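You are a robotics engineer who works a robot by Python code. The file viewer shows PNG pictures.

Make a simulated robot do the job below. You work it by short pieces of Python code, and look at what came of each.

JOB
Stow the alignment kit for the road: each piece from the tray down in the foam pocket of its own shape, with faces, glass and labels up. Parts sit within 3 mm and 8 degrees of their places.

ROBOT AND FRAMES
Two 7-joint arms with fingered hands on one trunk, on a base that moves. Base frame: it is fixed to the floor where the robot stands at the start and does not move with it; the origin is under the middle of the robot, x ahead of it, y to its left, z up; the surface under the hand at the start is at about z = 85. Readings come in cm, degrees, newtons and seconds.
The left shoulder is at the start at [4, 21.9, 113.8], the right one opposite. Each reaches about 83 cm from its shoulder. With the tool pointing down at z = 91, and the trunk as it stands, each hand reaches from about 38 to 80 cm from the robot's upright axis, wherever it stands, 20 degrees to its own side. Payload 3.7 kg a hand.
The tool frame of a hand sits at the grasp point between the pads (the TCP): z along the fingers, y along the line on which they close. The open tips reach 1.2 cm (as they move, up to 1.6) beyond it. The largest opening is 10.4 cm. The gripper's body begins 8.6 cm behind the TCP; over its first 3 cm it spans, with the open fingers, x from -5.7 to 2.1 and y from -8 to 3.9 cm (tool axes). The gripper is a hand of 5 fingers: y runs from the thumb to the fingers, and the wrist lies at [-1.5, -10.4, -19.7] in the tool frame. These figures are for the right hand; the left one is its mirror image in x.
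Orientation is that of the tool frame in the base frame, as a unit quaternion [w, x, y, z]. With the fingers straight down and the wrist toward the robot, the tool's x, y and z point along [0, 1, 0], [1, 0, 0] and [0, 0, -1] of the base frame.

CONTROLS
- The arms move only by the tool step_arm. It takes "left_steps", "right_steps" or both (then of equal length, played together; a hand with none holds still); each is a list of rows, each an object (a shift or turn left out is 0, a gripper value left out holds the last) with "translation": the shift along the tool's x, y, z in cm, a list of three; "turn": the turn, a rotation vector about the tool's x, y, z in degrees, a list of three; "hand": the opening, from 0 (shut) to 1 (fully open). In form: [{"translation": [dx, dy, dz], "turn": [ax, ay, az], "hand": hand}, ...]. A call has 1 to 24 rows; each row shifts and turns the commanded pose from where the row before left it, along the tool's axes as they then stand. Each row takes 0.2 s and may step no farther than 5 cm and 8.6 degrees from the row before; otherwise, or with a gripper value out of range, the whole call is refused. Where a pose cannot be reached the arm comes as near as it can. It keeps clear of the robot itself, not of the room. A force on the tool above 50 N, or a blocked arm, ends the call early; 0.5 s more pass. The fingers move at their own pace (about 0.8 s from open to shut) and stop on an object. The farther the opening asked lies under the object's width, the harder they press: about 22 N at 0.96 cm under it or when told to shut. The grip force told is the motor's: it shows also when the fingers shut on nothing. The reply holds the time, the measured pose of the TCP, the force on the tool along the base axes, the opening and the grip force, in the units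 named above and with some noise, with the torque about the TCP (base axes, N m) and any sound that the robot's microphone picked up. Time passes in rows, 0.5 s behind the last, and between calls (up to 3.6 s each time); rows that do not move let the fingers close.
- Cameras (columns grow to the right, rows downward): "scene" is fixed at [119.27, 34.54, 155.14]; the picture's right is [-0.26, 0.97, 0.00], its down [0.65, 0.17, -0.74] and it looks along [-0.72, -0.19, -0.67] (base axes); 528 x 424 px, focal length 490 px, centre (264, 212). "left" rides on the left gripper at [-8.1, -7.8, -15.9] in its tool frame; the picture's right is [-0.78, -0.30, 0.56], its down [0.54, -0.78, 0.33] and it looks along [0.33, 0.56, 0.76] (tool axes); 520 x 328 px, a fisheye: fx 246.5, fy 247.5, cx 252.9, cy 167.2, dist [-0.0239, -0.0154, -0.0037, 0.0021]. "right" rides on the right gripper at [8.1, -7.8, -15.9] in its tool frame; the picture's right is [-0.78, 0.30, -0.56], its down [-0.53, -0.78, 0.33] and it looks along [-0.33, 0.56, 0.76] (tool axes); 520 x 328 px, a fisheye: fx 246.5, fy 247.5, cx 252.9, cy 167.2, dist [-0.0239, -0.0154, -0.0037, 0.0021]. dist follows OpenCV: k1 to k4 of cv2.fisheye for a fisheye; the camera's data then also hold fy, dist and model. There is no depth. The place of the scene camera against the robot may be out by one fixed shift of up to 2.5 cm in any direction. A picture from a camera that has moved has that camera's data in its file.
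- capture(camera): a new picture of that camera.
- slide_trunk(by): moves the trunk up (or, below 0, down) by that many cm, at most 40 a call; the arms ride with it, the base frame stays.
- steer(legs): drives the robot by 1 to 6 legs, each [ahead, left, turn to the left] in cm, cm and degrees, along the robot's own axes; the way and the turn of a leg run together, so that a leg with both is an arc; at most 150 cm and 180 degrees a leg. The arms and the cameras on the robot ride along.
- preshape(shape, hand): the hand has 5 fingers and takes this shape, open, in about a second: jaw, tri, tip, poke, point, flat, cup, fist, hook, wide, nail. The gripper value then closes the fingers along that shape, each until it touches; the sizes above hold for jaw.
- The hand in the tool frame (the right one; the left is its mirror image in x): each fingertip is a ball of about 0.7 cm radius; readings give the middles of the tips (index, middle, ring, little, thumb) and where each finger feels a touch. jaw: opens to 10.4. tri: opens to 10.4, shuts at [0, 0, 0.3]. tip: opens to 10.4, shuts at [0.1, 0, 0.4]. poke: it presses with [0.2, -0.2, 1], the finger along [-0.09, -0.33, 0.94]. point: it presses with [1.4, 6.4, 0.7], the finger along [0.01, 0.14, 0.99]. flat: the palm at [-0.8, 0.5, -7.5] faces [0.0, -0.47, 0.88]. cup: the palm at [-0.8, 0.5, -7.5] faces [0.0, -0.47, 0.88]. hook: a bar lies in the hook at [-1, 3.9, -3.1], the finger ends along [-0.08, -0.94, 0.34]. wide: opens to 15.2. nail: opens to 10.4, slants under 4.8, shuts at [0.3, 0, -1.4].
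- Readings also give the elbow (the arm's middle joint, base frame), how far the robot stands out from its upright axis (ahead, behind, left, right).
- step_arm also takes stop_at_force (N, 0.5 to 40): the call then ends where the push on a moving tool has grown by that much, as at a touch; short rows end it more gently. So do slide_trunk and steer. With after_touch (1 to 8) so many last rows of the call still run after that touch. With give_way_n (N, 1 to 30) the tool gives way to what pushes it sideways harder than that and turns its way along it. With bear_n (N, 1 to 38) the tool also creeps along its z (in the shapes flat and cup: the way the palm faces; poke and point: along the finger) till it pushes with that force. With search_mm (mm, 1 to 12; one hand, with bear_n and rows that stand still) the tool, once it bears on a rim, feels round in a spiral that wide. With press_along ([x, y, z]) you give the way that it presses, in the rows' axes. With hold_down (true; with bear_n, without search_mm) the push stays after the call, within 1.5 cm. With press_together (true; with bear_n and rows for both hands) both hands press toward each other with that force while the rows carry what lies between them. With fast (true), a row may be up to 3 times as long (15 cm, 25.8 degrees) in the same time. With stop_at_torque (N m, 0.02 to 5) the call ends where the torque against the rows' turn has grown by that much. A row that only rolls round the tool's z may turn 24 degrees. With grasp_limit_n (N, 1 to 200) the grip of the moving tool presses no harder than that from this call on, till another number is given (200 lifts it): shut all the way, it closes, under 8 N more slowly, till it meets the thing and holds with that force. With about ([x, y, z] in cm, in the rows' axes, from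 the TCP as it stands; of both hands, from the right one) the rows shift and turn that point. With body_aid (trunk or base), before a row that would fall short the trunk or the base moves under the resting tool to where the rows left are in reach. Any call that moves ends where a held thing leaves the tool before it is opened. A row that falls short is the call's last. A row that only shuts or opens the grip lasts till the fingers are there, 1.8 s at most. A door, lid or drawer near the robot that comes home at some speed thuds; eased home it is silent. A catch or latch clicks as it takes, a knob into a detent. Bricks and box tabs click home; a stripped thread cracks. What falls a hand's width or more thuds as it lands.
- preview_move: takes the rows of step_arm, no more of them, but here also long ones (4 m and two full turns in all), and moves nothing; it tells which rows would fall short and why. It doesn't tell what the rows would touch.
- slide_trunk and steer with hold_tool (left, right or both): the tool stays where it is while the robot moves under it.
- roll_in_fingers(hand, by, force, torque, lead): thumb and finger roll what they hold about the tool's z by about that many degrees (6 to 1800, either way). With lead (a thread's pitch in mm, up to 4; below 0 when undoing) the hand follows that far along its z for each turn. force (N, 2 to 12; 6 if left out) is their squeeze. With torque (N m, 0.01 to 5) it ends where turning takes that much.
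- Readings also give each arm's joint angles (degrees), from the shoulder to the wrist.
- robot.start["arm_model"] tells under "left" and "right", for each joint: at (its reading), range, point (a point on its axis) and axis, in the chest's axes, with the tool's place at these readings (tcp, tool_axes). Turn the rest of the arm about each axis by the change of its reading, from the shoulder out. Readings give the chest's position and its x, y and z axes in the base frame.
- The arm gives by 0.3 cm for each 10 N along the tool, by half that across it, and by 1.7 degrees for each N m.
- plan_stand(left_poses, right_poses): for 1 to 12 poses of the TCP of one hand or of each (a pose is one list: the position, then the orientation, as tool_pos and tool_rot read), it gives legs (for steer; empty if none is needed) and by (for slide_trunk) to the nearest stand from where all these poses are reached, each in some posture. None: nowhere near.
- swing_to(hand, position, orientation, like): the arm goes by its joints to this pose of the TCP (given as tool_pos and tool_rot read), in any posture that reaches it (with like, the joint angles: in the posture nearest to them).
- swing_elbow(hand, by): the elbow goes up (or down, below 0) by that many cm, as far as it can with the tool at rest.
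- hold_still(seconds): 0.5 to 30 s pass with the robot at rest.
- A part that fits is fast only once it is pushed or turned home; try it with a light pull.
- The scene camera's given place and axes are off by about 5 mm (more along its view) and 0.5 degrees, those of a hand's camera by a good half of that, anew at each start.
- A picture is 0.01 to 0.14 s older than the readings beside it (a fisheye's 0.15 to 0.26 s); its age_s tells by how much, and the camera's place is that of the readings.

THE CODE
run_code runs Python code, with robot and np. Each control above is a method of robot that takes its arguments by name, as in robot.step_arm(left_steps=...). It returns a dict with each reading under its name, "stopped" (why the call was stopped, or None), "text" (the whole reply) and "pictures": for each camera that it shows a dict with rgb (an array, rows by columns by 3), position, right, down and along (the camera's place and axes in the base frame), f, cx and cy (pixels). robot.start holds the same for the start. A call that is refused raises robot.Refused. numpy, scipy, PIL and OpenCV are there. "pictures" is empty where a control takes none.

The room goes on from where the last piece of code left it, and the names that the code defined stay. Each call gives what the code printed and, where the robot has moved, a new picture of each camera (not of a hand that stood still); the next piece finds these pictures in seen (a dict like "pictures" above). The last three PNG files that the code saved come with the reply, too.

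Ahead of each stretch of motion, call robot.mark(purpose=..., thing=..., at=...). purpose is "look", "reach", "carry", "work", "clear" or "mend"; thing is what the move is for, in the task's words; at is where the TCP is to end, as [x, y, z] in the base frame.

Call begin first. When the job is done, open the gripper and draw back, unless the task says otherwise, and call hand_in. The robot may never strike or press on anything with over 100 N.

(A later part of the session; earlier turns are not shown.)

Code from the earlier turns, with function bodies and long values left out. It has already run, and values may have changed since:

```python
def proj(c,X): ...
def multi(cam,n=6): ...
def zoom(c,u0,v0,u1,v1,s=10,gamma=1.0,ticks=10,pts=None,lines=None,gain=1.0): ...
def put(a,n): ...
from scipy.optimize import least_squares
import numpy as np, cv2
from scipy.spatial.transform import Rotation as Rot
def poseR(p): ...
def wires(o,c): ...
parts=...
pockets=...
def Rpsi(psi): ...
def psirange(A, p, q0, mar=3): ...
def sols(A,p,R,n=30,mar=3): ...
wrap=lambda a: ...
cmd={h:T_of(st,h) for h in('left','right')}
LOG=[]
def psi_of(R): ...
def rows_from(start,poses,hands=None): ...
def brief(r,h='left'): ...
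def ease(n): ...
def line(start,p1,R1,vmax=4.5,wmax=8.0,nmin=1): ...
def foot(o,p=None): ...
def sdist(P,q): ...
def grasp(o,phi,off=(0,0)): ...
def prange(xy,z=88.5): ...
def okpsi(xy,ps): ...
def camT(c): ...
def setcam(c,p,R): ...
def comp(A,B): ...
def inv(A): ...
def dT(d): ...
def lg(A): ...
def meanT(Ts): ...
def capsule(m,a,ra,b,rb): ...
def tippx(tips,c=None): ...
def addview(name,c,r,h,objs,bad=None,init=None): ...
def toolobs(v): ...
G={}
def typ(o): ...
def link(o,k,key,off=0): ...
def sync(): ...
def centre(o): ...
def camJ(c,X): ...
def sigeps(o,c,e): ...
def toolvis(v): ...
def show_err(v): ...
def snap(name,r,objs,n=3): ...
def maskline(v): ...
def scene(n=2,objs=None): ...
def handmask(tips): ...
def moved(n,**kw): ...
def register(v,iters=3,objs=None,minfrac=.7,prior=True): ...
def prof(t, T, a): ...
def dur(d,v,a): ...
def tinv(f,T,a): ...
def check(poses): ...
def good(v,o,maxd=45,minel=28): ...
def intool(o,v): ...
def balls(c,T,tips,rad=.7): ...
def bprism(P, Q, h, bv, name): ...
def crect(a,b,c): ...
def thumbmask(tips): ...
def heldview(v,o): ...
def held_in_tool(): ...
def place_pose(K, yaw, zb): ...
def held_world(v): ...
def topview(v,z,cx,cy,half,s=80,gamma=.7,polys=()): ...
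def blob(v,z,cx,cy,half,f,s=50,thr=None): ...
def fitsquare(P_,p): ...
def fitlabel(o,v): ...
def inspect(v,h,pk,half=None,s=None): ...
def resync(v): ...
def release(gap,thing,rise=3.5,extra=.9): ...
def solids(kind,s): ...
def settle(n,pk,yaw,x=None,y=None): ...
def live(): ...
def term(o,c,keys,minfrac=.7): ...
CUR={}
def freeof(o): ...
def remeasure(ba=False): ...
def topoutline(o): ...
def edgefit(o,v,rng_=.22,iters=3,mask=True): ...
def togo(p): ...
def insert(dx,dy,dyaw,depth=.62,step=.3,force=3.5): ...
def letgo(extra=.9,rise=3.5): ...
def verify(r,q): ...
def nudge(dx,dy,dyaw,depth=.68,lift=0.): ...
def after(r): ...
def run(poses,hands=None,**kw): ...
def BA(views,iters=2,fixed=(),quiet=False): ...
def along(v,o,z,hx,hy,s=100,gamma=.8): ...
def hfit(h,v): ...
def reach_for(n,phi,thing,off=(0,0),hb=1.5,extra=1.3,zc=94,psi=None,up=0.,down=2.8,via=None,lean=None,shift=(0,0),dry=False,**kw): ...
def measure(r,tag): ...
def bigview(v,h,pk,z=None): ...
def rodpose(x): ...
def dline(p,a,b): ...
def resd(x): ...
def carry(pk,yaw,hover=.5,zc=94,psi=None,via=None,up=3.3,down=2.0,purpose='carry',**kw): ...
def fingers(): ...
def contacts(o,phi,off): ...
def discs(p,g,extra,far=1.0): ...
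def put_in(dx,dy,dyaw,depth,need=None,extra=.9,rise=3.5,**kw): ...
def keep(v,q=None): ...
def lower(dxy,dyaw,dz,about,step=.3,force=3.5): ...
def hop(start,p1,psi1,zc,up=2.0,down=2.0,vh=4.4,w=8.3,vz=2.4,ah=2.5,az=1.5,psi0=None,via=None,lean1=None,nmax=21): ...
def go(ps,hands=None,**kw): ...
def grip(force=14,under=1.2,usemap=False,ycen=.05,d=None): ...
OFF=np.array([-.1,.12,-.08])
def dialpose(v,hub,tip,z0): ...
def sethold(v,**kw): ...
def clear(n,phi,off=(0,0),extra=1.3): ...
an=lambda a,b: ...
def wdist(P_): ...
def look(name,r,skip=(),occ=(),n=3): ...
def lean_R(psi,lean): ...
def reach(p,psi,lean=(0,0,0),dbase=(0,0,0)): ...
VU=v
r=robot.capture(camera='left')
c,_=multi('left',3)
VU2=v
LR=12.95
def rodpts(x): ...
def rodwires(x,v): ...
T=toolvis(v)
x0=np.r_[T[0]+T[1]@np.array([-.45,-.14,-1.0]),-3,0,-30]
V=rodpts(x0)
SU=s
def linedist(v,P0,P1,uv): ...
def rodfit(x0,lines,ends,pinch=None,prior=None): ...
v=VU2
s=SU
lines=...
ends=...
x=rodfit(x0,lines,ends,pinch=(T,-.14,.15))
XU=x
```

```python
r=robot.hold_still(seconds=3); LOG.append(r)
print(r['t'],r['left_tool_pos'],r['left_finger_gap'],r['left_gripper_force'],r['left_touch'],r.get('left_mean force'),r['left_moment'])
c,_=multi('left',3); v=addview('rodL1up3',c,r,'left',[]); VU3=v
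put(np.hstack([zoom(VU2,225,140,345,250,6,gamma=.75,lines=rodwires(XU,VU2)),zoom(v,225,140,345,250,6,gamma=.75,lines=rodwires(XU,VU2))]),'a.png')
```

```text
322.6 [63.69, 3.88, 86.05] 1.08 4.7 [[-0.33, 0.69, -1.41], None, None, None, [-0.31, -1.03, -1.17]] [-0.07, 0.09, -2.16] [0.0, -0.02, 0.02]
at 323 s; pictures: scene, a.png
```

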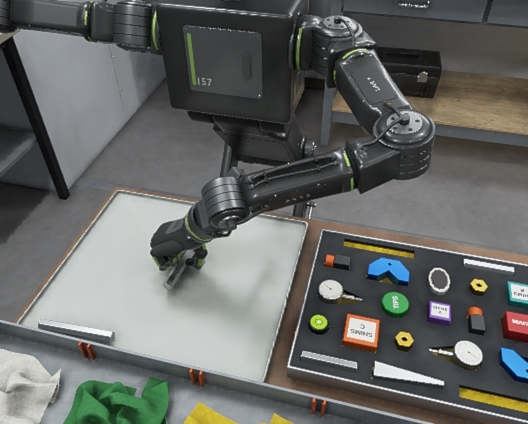

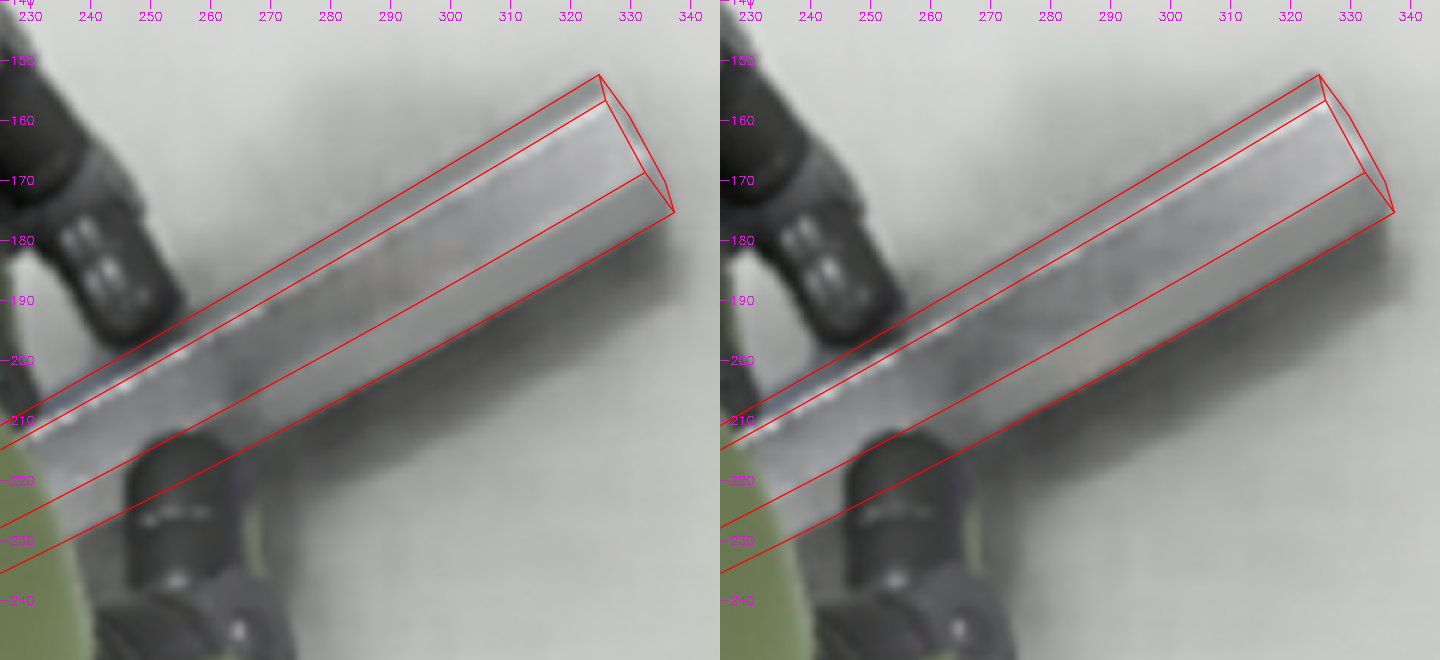

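```python
def rodR(x): return Rot.from_euler('ZYX',[x[3],-x[4],x[5]],degrees=True).as_matrix()
def rodx(t,R):
    e=Rot.from_matrix(R).as_euler('ZYX',degrees=True); return np.r_[t,e[0],-e[1],e[2]]
def rod_hold(x,v):
    T=toolvis(v); ROD['t']=T[1].T@(x[:3]-T[0]); ROD['R']=T[1].T@rodR(x); print('rod in tool',np.round(ROD['t'],2))
def rod_world(v):
    T=toolvis(v); return rodx(T[0]+T[1]@ROD['t'],T[1]@ROD['R'])
def rod_tool_for(x):
    R=rodR(x)@ROD['R'].T; return x[:3]-R@ROD['t'],R
def rod_obj(x,n):
    R=rodR(np.r_[x[:5],0]); t=x[:3]-R[:,2]*.76; o=dict(kind='rod',name='held',p=dict(parts[n]['p'])); rv=np.degrees(Rot.from_matrix(R@Rot.from_euler('z',-x[3],degrees=True).as_matrix()).as_rotvec())
    o['p'].update(x=t[0],y=t[1],z=t[2],yaw=x[3],rx=rv[0],ry=rv[1]); return o
def rod_look(r,tag):
    n=CUR['n']; v=look(n+tag,r,skip=[parts[n],pockets[CUR['pk']]]); v['occ'].append(rod_obj(rod_world(v),n)); register(v,4); show_err(v); x=rod_world(v); K=pockets[CUR['pk']]['p']
    V=rodpts(x); print('rod',np.round(x,2),'| rel pocket',np.round(x[:2]-[K['x'],K['y']],2),'lowest rel foam',np.round(V[...,2].min(1)-G['ZF'],2),'low end y gap %.2f'%(V[0,:,1].min()-(K['y']-K['a']/2)))
    return v,x
ROD={}; XU3=XU+[0,.03,0,0,0,0]; rod_hold(XU3,VU2)
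K=pockets['rodL_n']['p']; xt=np.array([K['x']-.06,K['y']+.25,G['ZF']+.28+.86+.75,G['foamyaw']+90,6,XU[5]])
tg,Rt=rod_tool_for(xt); a=psi_of(Rt); ln=np.degrees(Rot.from_matrix(Rpsi(a).T@Rt).as_rotvec()); print(np.round(tg,2),a,np.round(ln,1))
OFF[:]=(0.25,-.08,-0.3)
P_=hop(cmd['left'],tg-OFF,a,92.0,up=2.6,down=1.8,psi0=CUR['psi'],lean1=ln,vz=1.6,ah=3); P_+=P_[-1:]*3; print(len(P_),wdist(P_))
if check(P_):
    robot.mark(purpose='carry',thing='long rod',at=(tg-[0,0,.75]).tolist())
    r=go(P_); CUR.update(pk='rodL_n',yaw=G['foamyaw']+90,psi=a)
    v,x=rod_look(r,'2'); CUR['v2']=v
    put(zoom(v,215,130,365,260,7,gamma=.7,lines=rodwires(x,v)+wires(pockets['rodL_n'],v)),'a.png')
    s=scene(3); put(zoom(s,325,215,435,275,11,gamma=.7,lines=rodwires(x,s)+wires(pockets['rodL_n'],s)),'b.png')
```

```text
rod in tool [-0.42 -0.37 -1.39]
[51.82 39.62 88.45] 3.2011822381679518 [-0.3  6.3 -0. ]
21 [44.2 44.  43.5 41.5 38.5 35.6 33.  30.7 28.6 26.9 25.5 24.5 23.8 23.4
 23.4 23.6 23.8 23.9 23.9 23.9 23.9]
t=327.5  pos [51.86 39.47 88.28] psi 3.2 err [ 0.29 -0.23 -0.47] F [0.14, -0.11, -2.34] M [0.01, 0.0, -0.04] gap 0.99 grip 5.0 q [94, 102, -107, 141, 47, -61, 51]
    tips [[-0.42, 1.17, -1.38], [0.9, -0.3, -5.76], [-0.21, -1.49, -1.45]] touch [[-0.26, 0.78, -1.35], None, None, None, [-0.38, -0.91, -1.06]]
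reg rodL12 1 eps rms 0.03 last 0.002 pres [ 0.7  0.8 -1.3 -0.5 -0.3 -0.5]
vis-cmd [ 0.37 -0.11 -0.31] [-0.22 -0.01  0.07]  read-vis [-0.06 -0.05 -0.11] [ 0.03  0.06 -0.04]
rod [ 51.6   39.    89.77  90.54   5.78 -17.12] | rel pocket [0.06 0.22] lowest rel foam [0.38 1.68] low end y gap 0.24
at 328 s; pictures: scene, left, a.png, b.png
```

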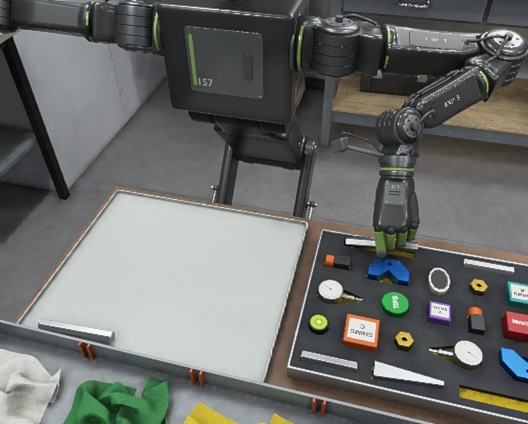

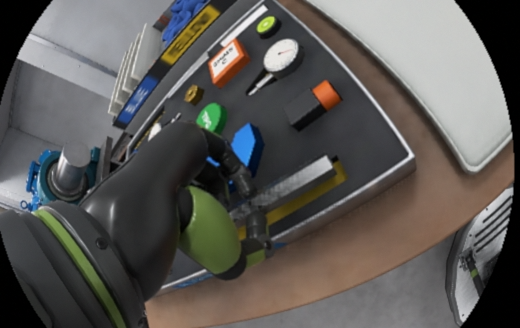

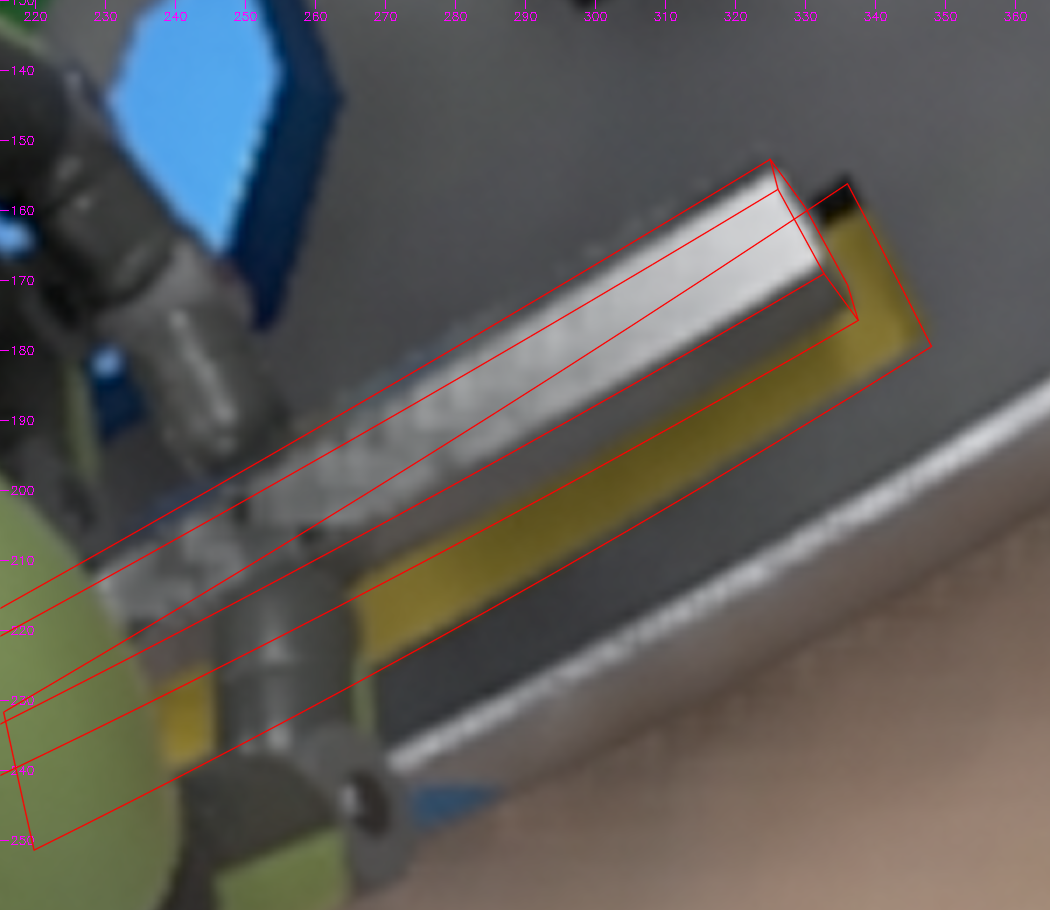

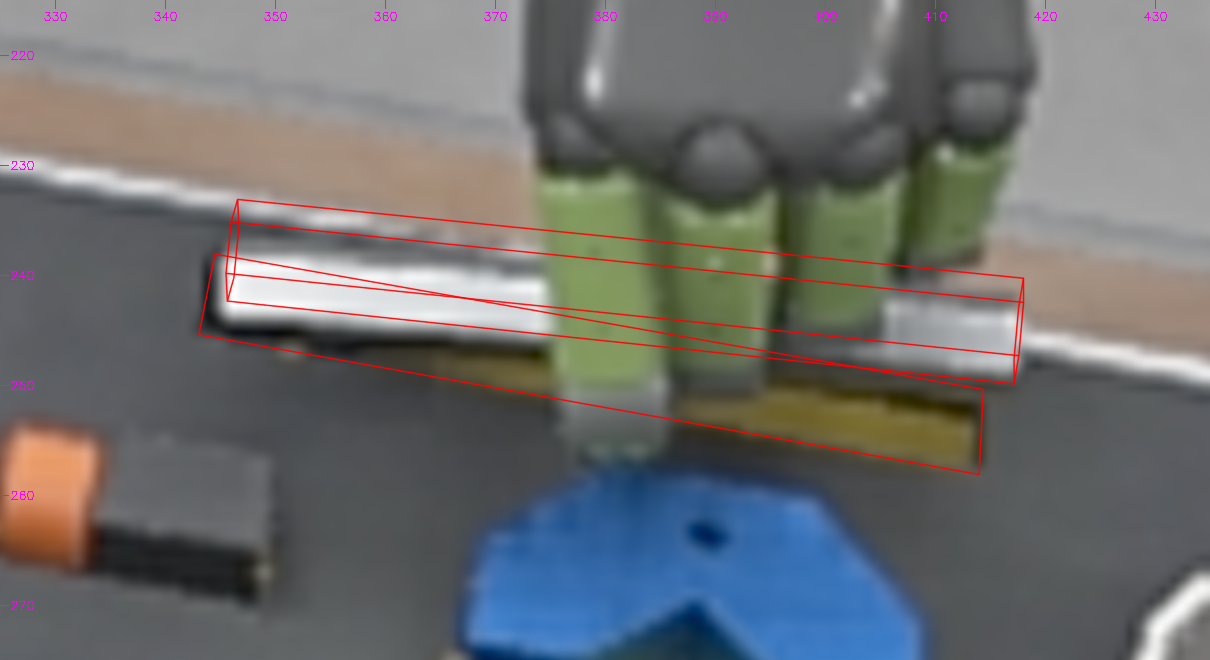

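```python
put(zoom(v,225,140,355,235,9,gamma=.55),'a.png')
put(zoom(s,338,228,425,262,14,gamma=.55),'b.png'); S2=s
```

```text
at 328 s; pictures: a.png, b.png
```

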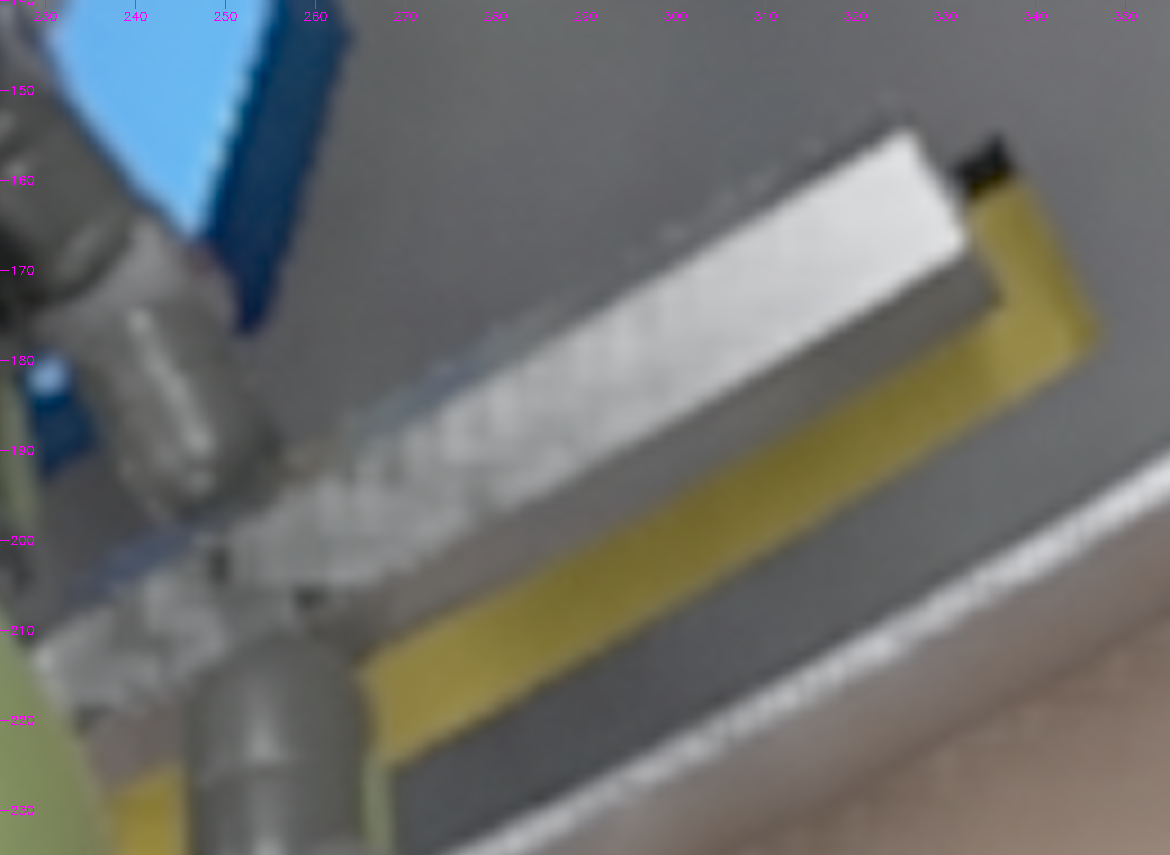

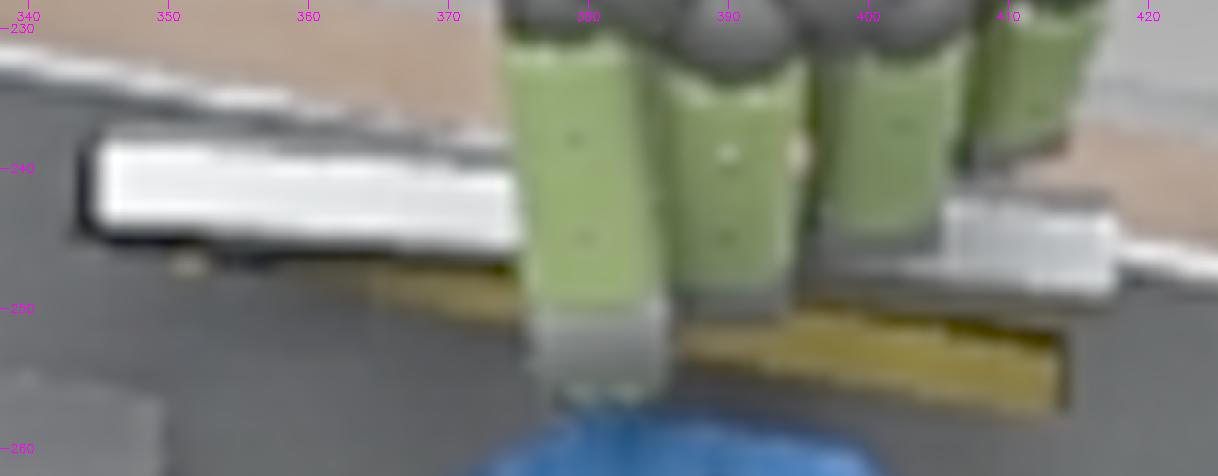

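```python
v=CUR['v2']; s=S2; T=toolvis(v); x=rod_world(v)
lines=[(v,2,(229.8,210.8),.4),(v,2,(325.4,154.2),.4),(v,1,(237.5,219.2),.5),(v,1,(280,197.2),.5),(v,1,(332.2,166.9),.4),(v,0,(238,228.5),.4),(v,0,(266,213.8),.4),(v,0,(335.5,173.9),.4),(v,3,(238,202),.8),(v,3,(300,165.2),.8),
 (s,2,(346,238.1),.4),(s,2,(374,240.3),.4),(s,2,(407,242.4),.4),(s,2,(417,243.1),.4),(s,3,(346,244.0),.4),(s,3,(374,245.9),.4),(s,3,(407,248.3),.4),(s,3,(417,249.1),.4),(s,4,(368,246.7),.7),(s,4,(398,250.4),.7),(s,4,(412,251.6),.7)]
ends=[(v,0,2,(325.8,154),.5),(v,0,1,(332.5,166.8),.5),(v,0,0,(336.3,173.4),.6),(s,0,2,(345.2,238.1),.6),(s,0,3,(344.8,244),.6),(s,1,2,(417.6,243.2),.6),(s,1,3,(417.5,249.1),.6)]
x2=rodfit(x,lines,ends,pinch=(T,-.1,.15)); K=pockets['rodL_n']['p']; V=rodpts(x2)
print(np.round(x2,2),'in tool',np.round(T[1].T@(x2[:3]-T[0]),2),'rel',np.round(x2[:2]-[K['x'],K['y']],2),'lowest',np.round(V[...,2].min(1)-G['ZF'],2),'end gap %.2f'%(V[0,:,1].min()-(K['y']-K['a']/2)), 'ends x',np.round(V[...,0].mean(1)-K['x'],2))
put(zoom(v,215,130,365,260,7,gamma=.7,lines=rodwires(x2,v)+wires(pockets['rodL_n'],v)),'a.png')
put(zoom(s,338,228,425,262,14,gamma=.55,lines=rodwires(x2,s)+wires(pockets['rodL_n'],s)),'b.png')
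```

```text
res [ 0.9  1.7  1.4 -1.  -1.5 -1.4 -1.4  0.1  0.9  1.1 -1.3 -0.8 -1.5 -1.6
  1.7  1.2  1.1  1.2 -0.9  1.1  1.3  0.1  1.4 -0.4 -1.3  1.1 -0.5  0.8
  0.8  0.9 -1.2  0.4  1.   0.1 -0.8  0. ] sd [0.02 0.02 0.02 0.16 0.26 1.5 ]
[ 51.87  39.05  89.45  91.64   7.22 -15.7 ] in tool [-0.42 -0.09 -1.06] rel [0.33 0.27] lowest [-0.1   1.53] end gap 0.29 ends x [0.52 0.15]
at 328 s; pictures: a.png, b.png
```

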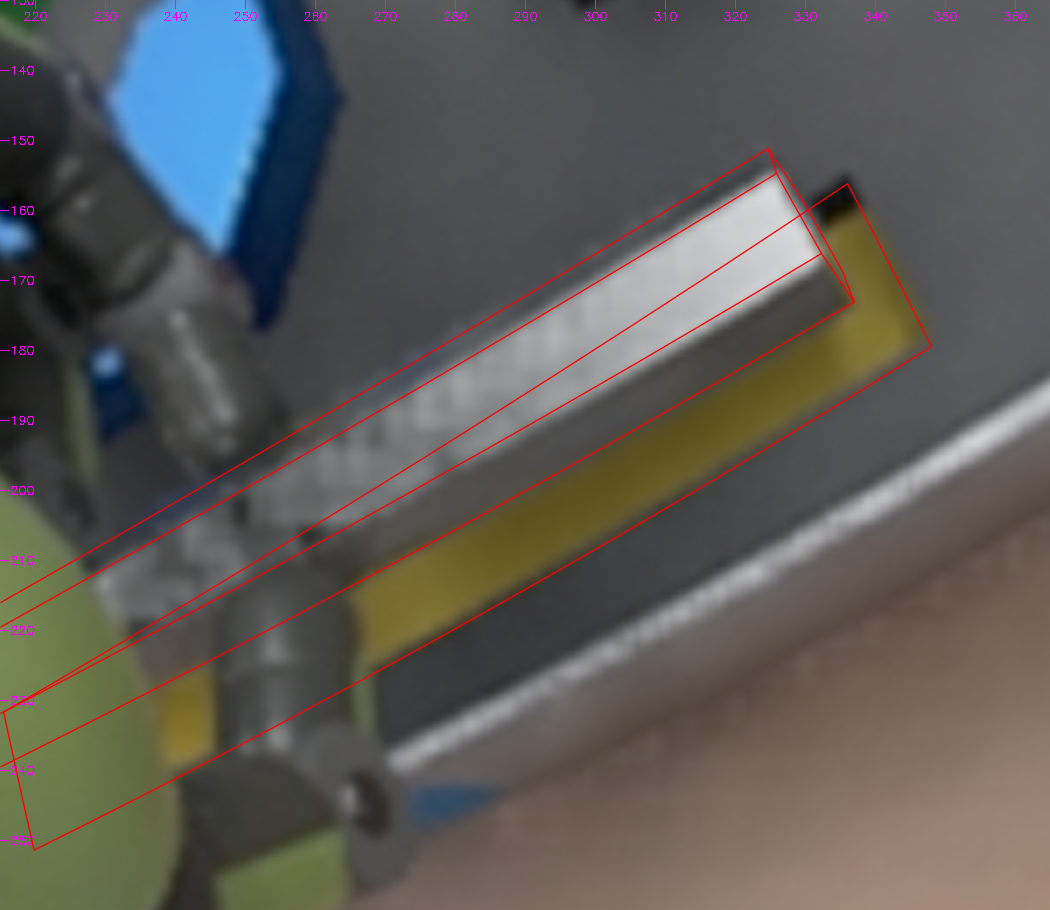

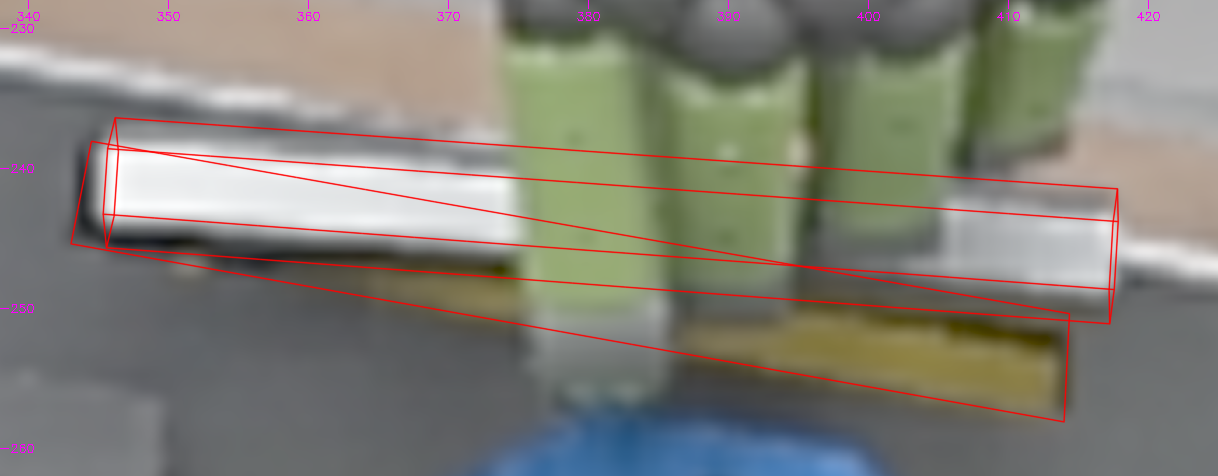

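```python
rod_hold(x2,v)
def rod_cmd(xt,v):
    T=toolvis(v); tg,Rt=rod_tool_for(np.array(xt)); p0,R0_=cmd['left']; return (p0+tg-T[0],Rt@T[1].T@R0_)
def blend(a,b,f): return (a[0]+f*(b[0]-a[0]),Rot.from_rotvec(f*Rot.from_matrix(b[1]@a[1].T).as_rotvec()).as_matrix()@a[1])
yw=G['foamyaw']+90; zf=G['ZF']+.86
A0=rod_cmd([K['x']-.04,K['y']+.27,zf+.55,yw,6.5,x2[5]],v); A=rod_cmd([K['x']-.04,K['y']+.27,zf+.03,yw,4.6,x2[5]],v); B=rod_cmd([K['x']-.04,K['y']-.13,zf+.03,yw,4.6,x2[5]],v)
ps=[A0,blend(A0,A,.5),A,blend(A,B,.35),blend(A,B,.7),B,B,B]
robot.mark(purpose='carry',thing='long rod',at=(B[0]+OFF).tolist())
r=run(ps,stop_at_force=2.5)
v,x=rod_look(r,'3'); CUR['v3']=v
put(zoom(v,215,130,365,260,7,gamma=.6,lines=rodwires(x,v)+wires(pockets['rodL_n'],v)),'a.png')
s=scene(3); put(np.vstack([zoom(s,338,228,425,262,14,gamma=.55,lines=rodwires(x,s)+wires(pockets['rodL_n'],s)),zoom(s,338,228,425,262,14,gamma=.55)]),'b.png')
```

```text
rod in tool [-0.42 -0.09 -1.06]
t=329.4  pos [51.44 38.96 87.77] psi 2.3 err [ 0.23 -0.29 -0.28] F [-0.09, 1.85, -1.91] M [0.01, -0.01, 0.0] gap 1.0 grip 4.6 q [93, 104, -108, 141, 47, -57, 51]
    tips [[-0.3, 1.2, -1.3], [0.9, -0.3, -5.76], [-0.21, -1.49, -1.45]] touch [[-0.32, 0.8, -1.27], None, None, None, [-0.3, -0.91, -1.0]]
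reg rodL13 0 eps rms -1.00 last 0.0 pres [ 0.  0.  0. -0.  0. -0.]
vis-cmd [ 0.33 -0.27 -0.3 ] [-0.23 -0.2   0.3 ]  read-vis [0. 0. 0.] [ 0. -0.  0.]
rod [ 51.46  38.49  88.79  90.72   4.59 -15.9 ] | rel pocket [-0.08 -0.29] lowest rel foam [-0.46  0.57] low end y gap -0.26
at 329 s; pictures: scene, left, a.png, b.png
```

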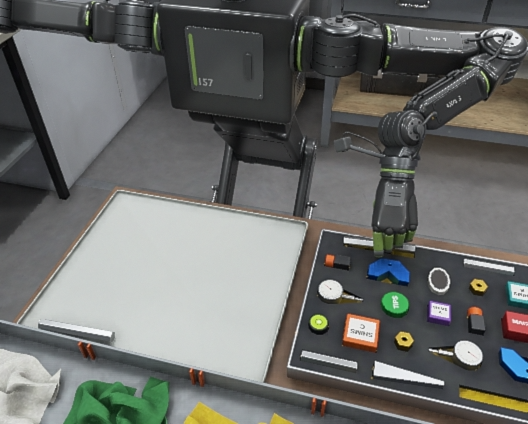

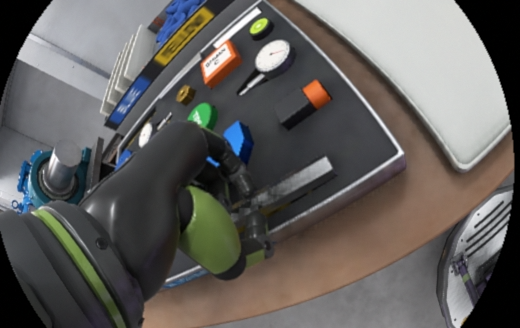

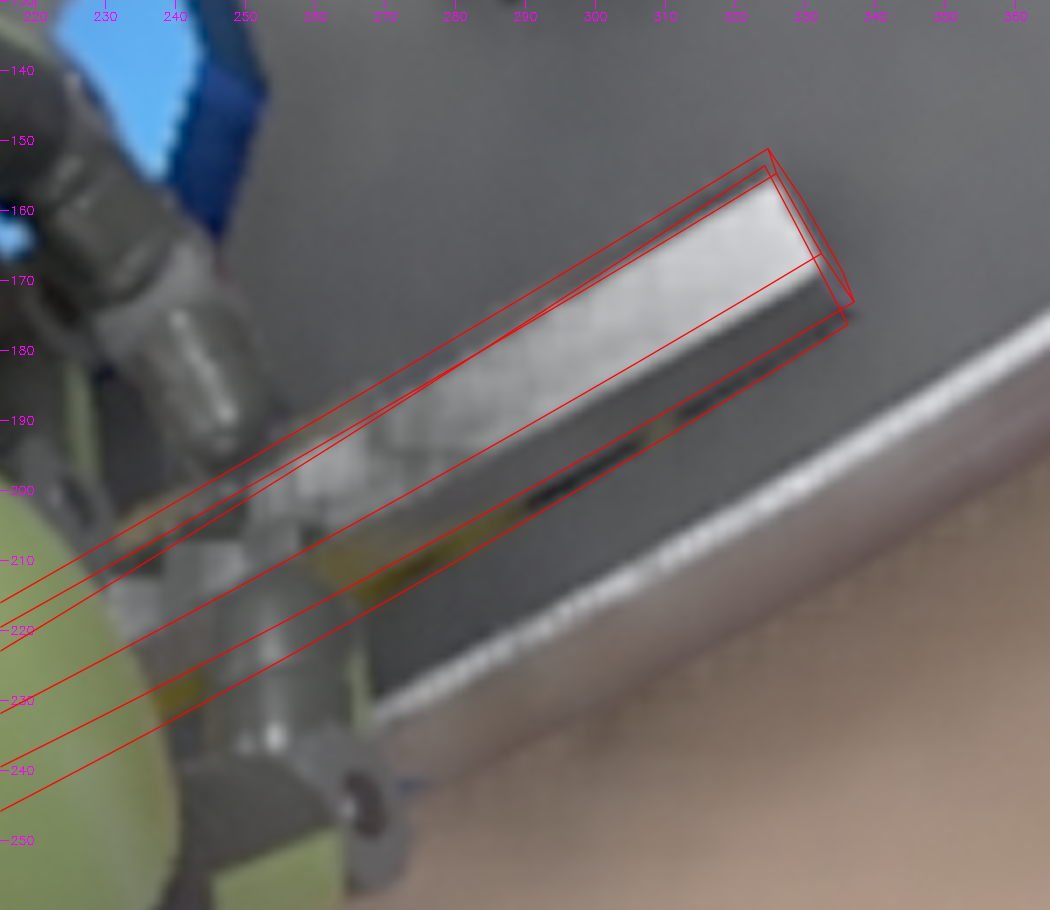

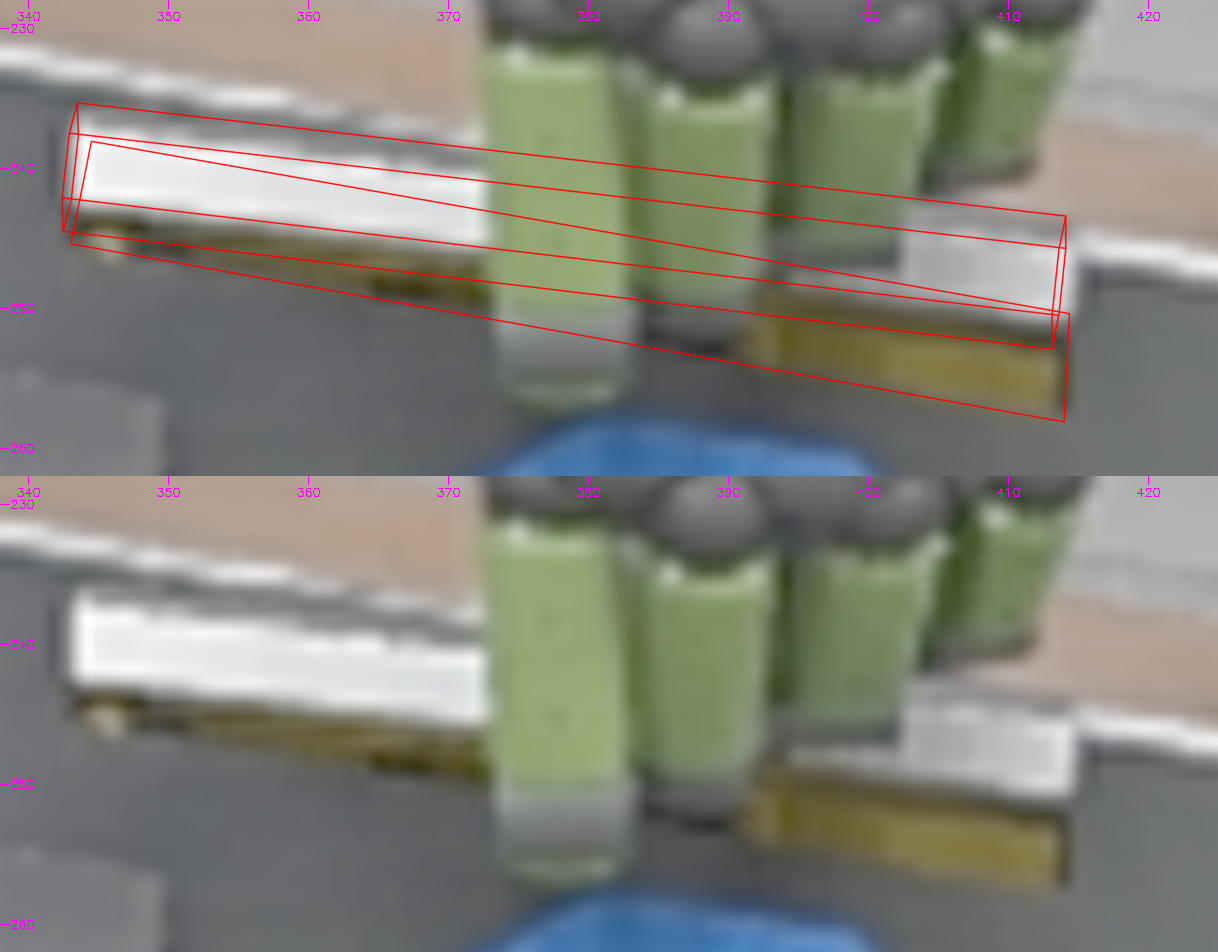

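```python
x=rod_world(v)
A=rod_cmd([x[0]+.06,x[1]+.05,zf-.31,yw,1.3,x[5]],v); c0=cmd['left']
ps=[blend(c0,A,f) for f in(.3,.6,.85,1,1,1)]
r=run(ps,stop_at_force=3)
v,x=rod_look(r,'3b'); CUR['v3']=v
put(zoom(v,215,130,365,260,7,gamma=.6,lines=rodwires(x,v)+wires(pockets['rodL_n'],v)),'a.png')
s=scene(3); put(np.vstack([zoom(s,338,228,425,262,14,gamma=.55,lines=rodwires(x,s)+wires(pockets['rodL_n'],s)),zoom(s,338,228,425,262,14,gamma=.55)]),'b.png')
```

```text
t=330.8  pos [51.38 38.84 87.41] psi 1.9 err [ 0.1  -0.4  -0.27] F [-1.1, 0.96, -0.9] M [0.0, -0.07, -0.01] gap 1.06 grip 5.3 q [97, 106, -112, 139, 50, -53, 47]
    tips [[-0.3, 1.2, -1.3], [0.9, -0.3, -5.76], [-0.01, -1.51, -1.48]] touch [[-0.29, 0.71, -1.38], None, None, None, [-0.19, -0.85, -1.03]]
reg rodL13b 0 eps rms -1.00 last 0.0 pres [-0.  0.  0. -0. -0. -0.]
vis-cmd [ 0.21 -0.34 -0.29] [-0.34 -0.36  0.12]  read-vis [0. 0. 0.] [ 0. -0.  0.]
rod [ 51.39  38.47  88.44  90.28   1.19 -16.07] | rel pocket [-0.15 -0.3 ] lowest rel foam [-0.43 -0.16] low end y gap -0.25
at 331 s; pictures: scene, left, a.png, b.png
```

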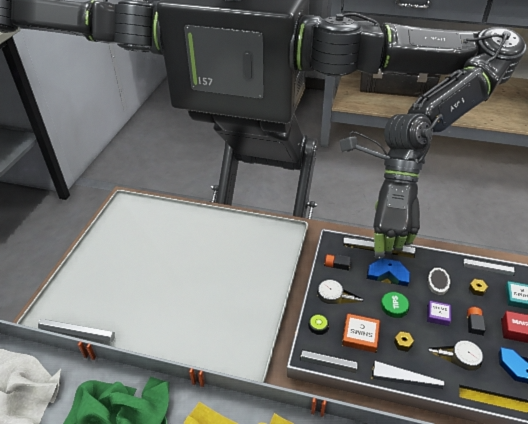

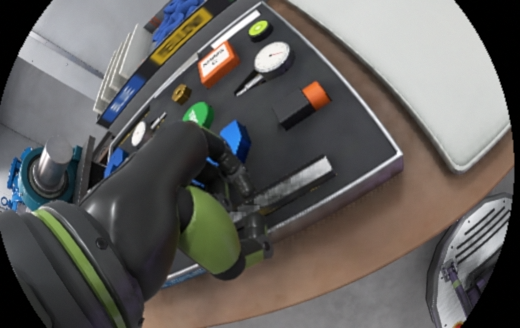

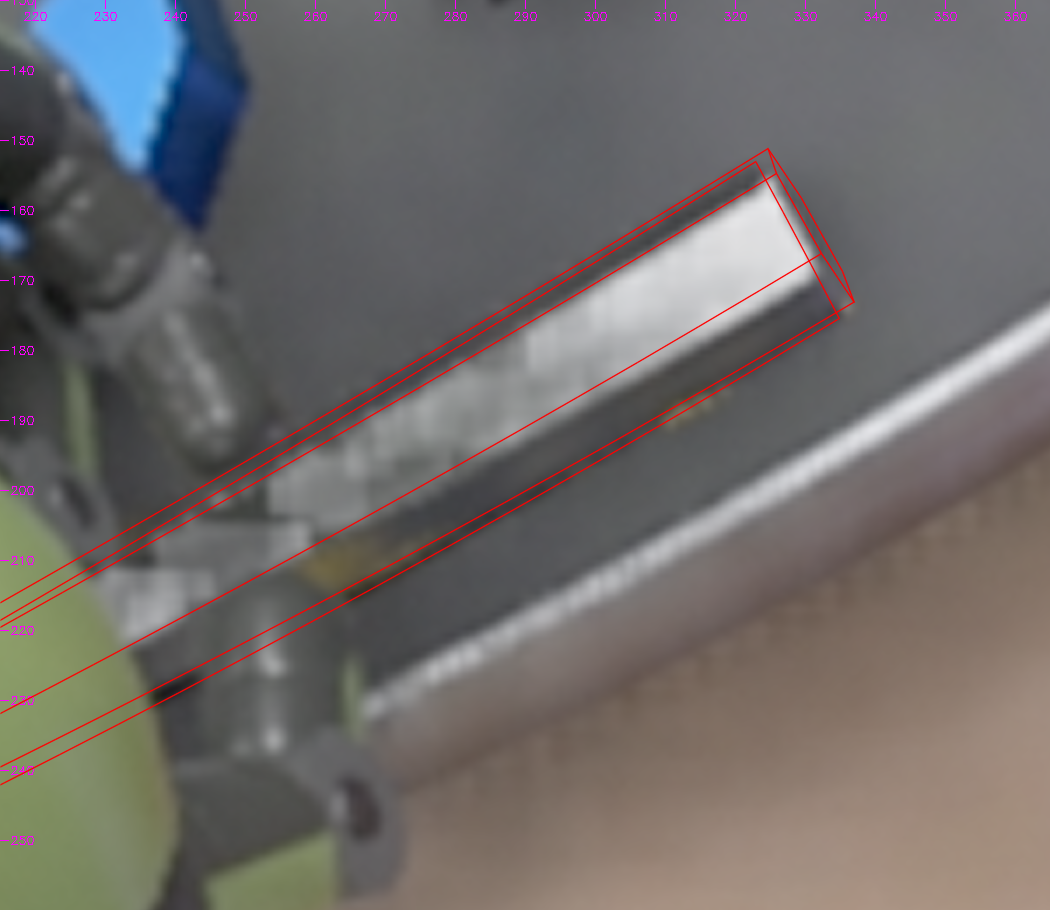

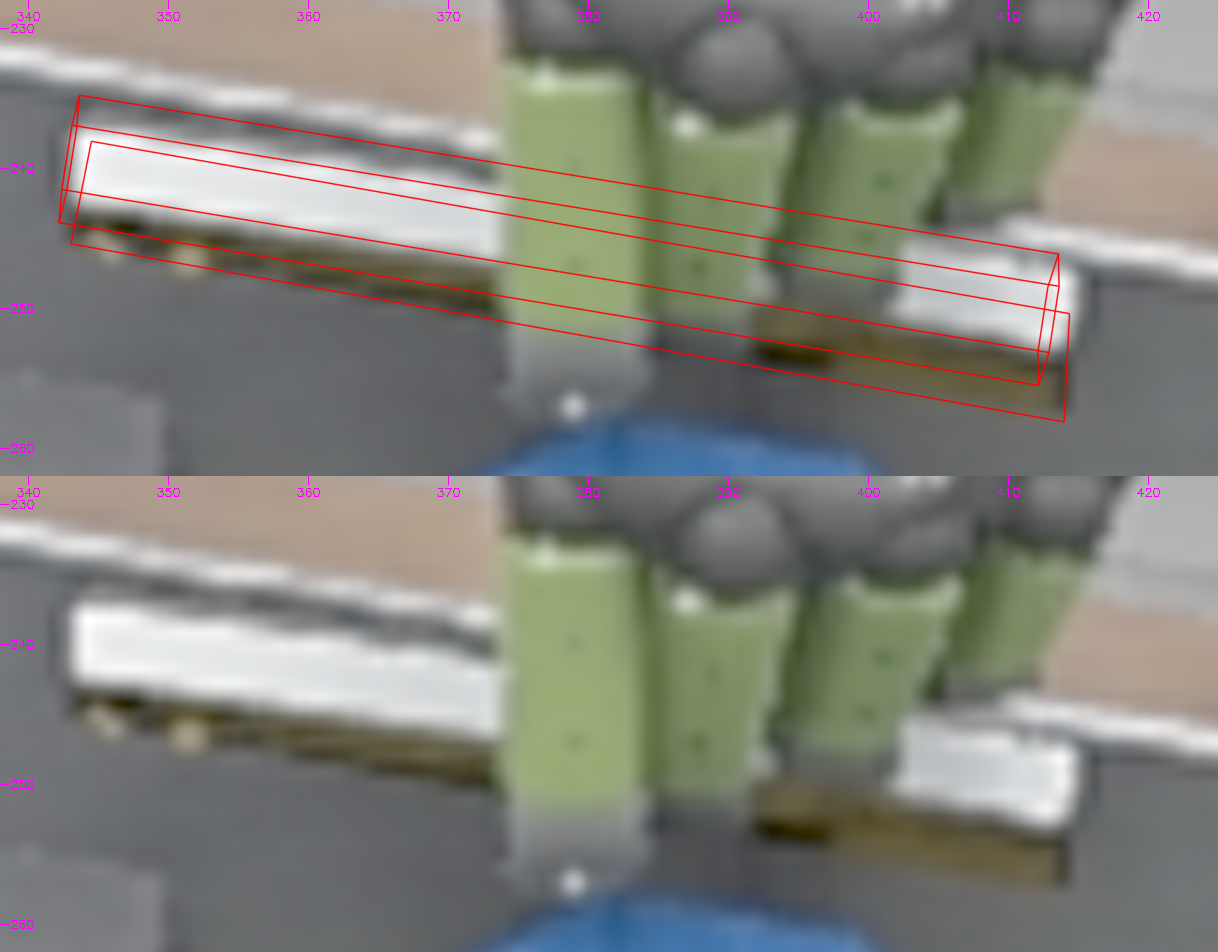

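```python
p0,R0_=cmd['left']
ps=[(p0+d,R0_) for d in ([-.05,0,.12],[-.1,0,.5],[-.1,0,1.5],[-.1,0,3],[-.1,0,4.2],[-.1,0,4.2])]
robot.mark(purpose='clear',thing='long rod',at=(ps[-1][0]+OFF).tolist())
r=run(ps,[2.1/10.4]*6)
q=settle('rodL1','rodL_n',yw); r=verify(r,q)
s=scene(3); put(np.vstack([zoom(s,338,228,425,262,14,gamma=.55,lines=wires(q,s)),zoom(s,338,228,425,262,14,gamma=.55)]),'c.png')
v=CUR['v4']; put(zoom(v,215,130,375,270,6,gamma=.6,lines=wires(q,v)),'a.png')
```

```text
t=332.5  pos [51.5  39.03 91.51] psi 1.9 err [ 0.32 -0.21 -0.37] F [-0.8, -0.1, 0.0] M [-0.01, -0.04, 0.01] gap 2.17 grip 0.1 q [99, 107, -102, 140, 61, -60, 42]
reg in_rodL14 3 eps rms 0.06 last 0.021 pres [-0.2 -0.2 -1.3 -0.6  0.3  0.2]
after release: dx -0.05 dy 0.02 dyaw -0.1 n 162 med 0.009 grow 0.05
at 332 s; pictures: scene, left, b.png, c.png, a.png
```

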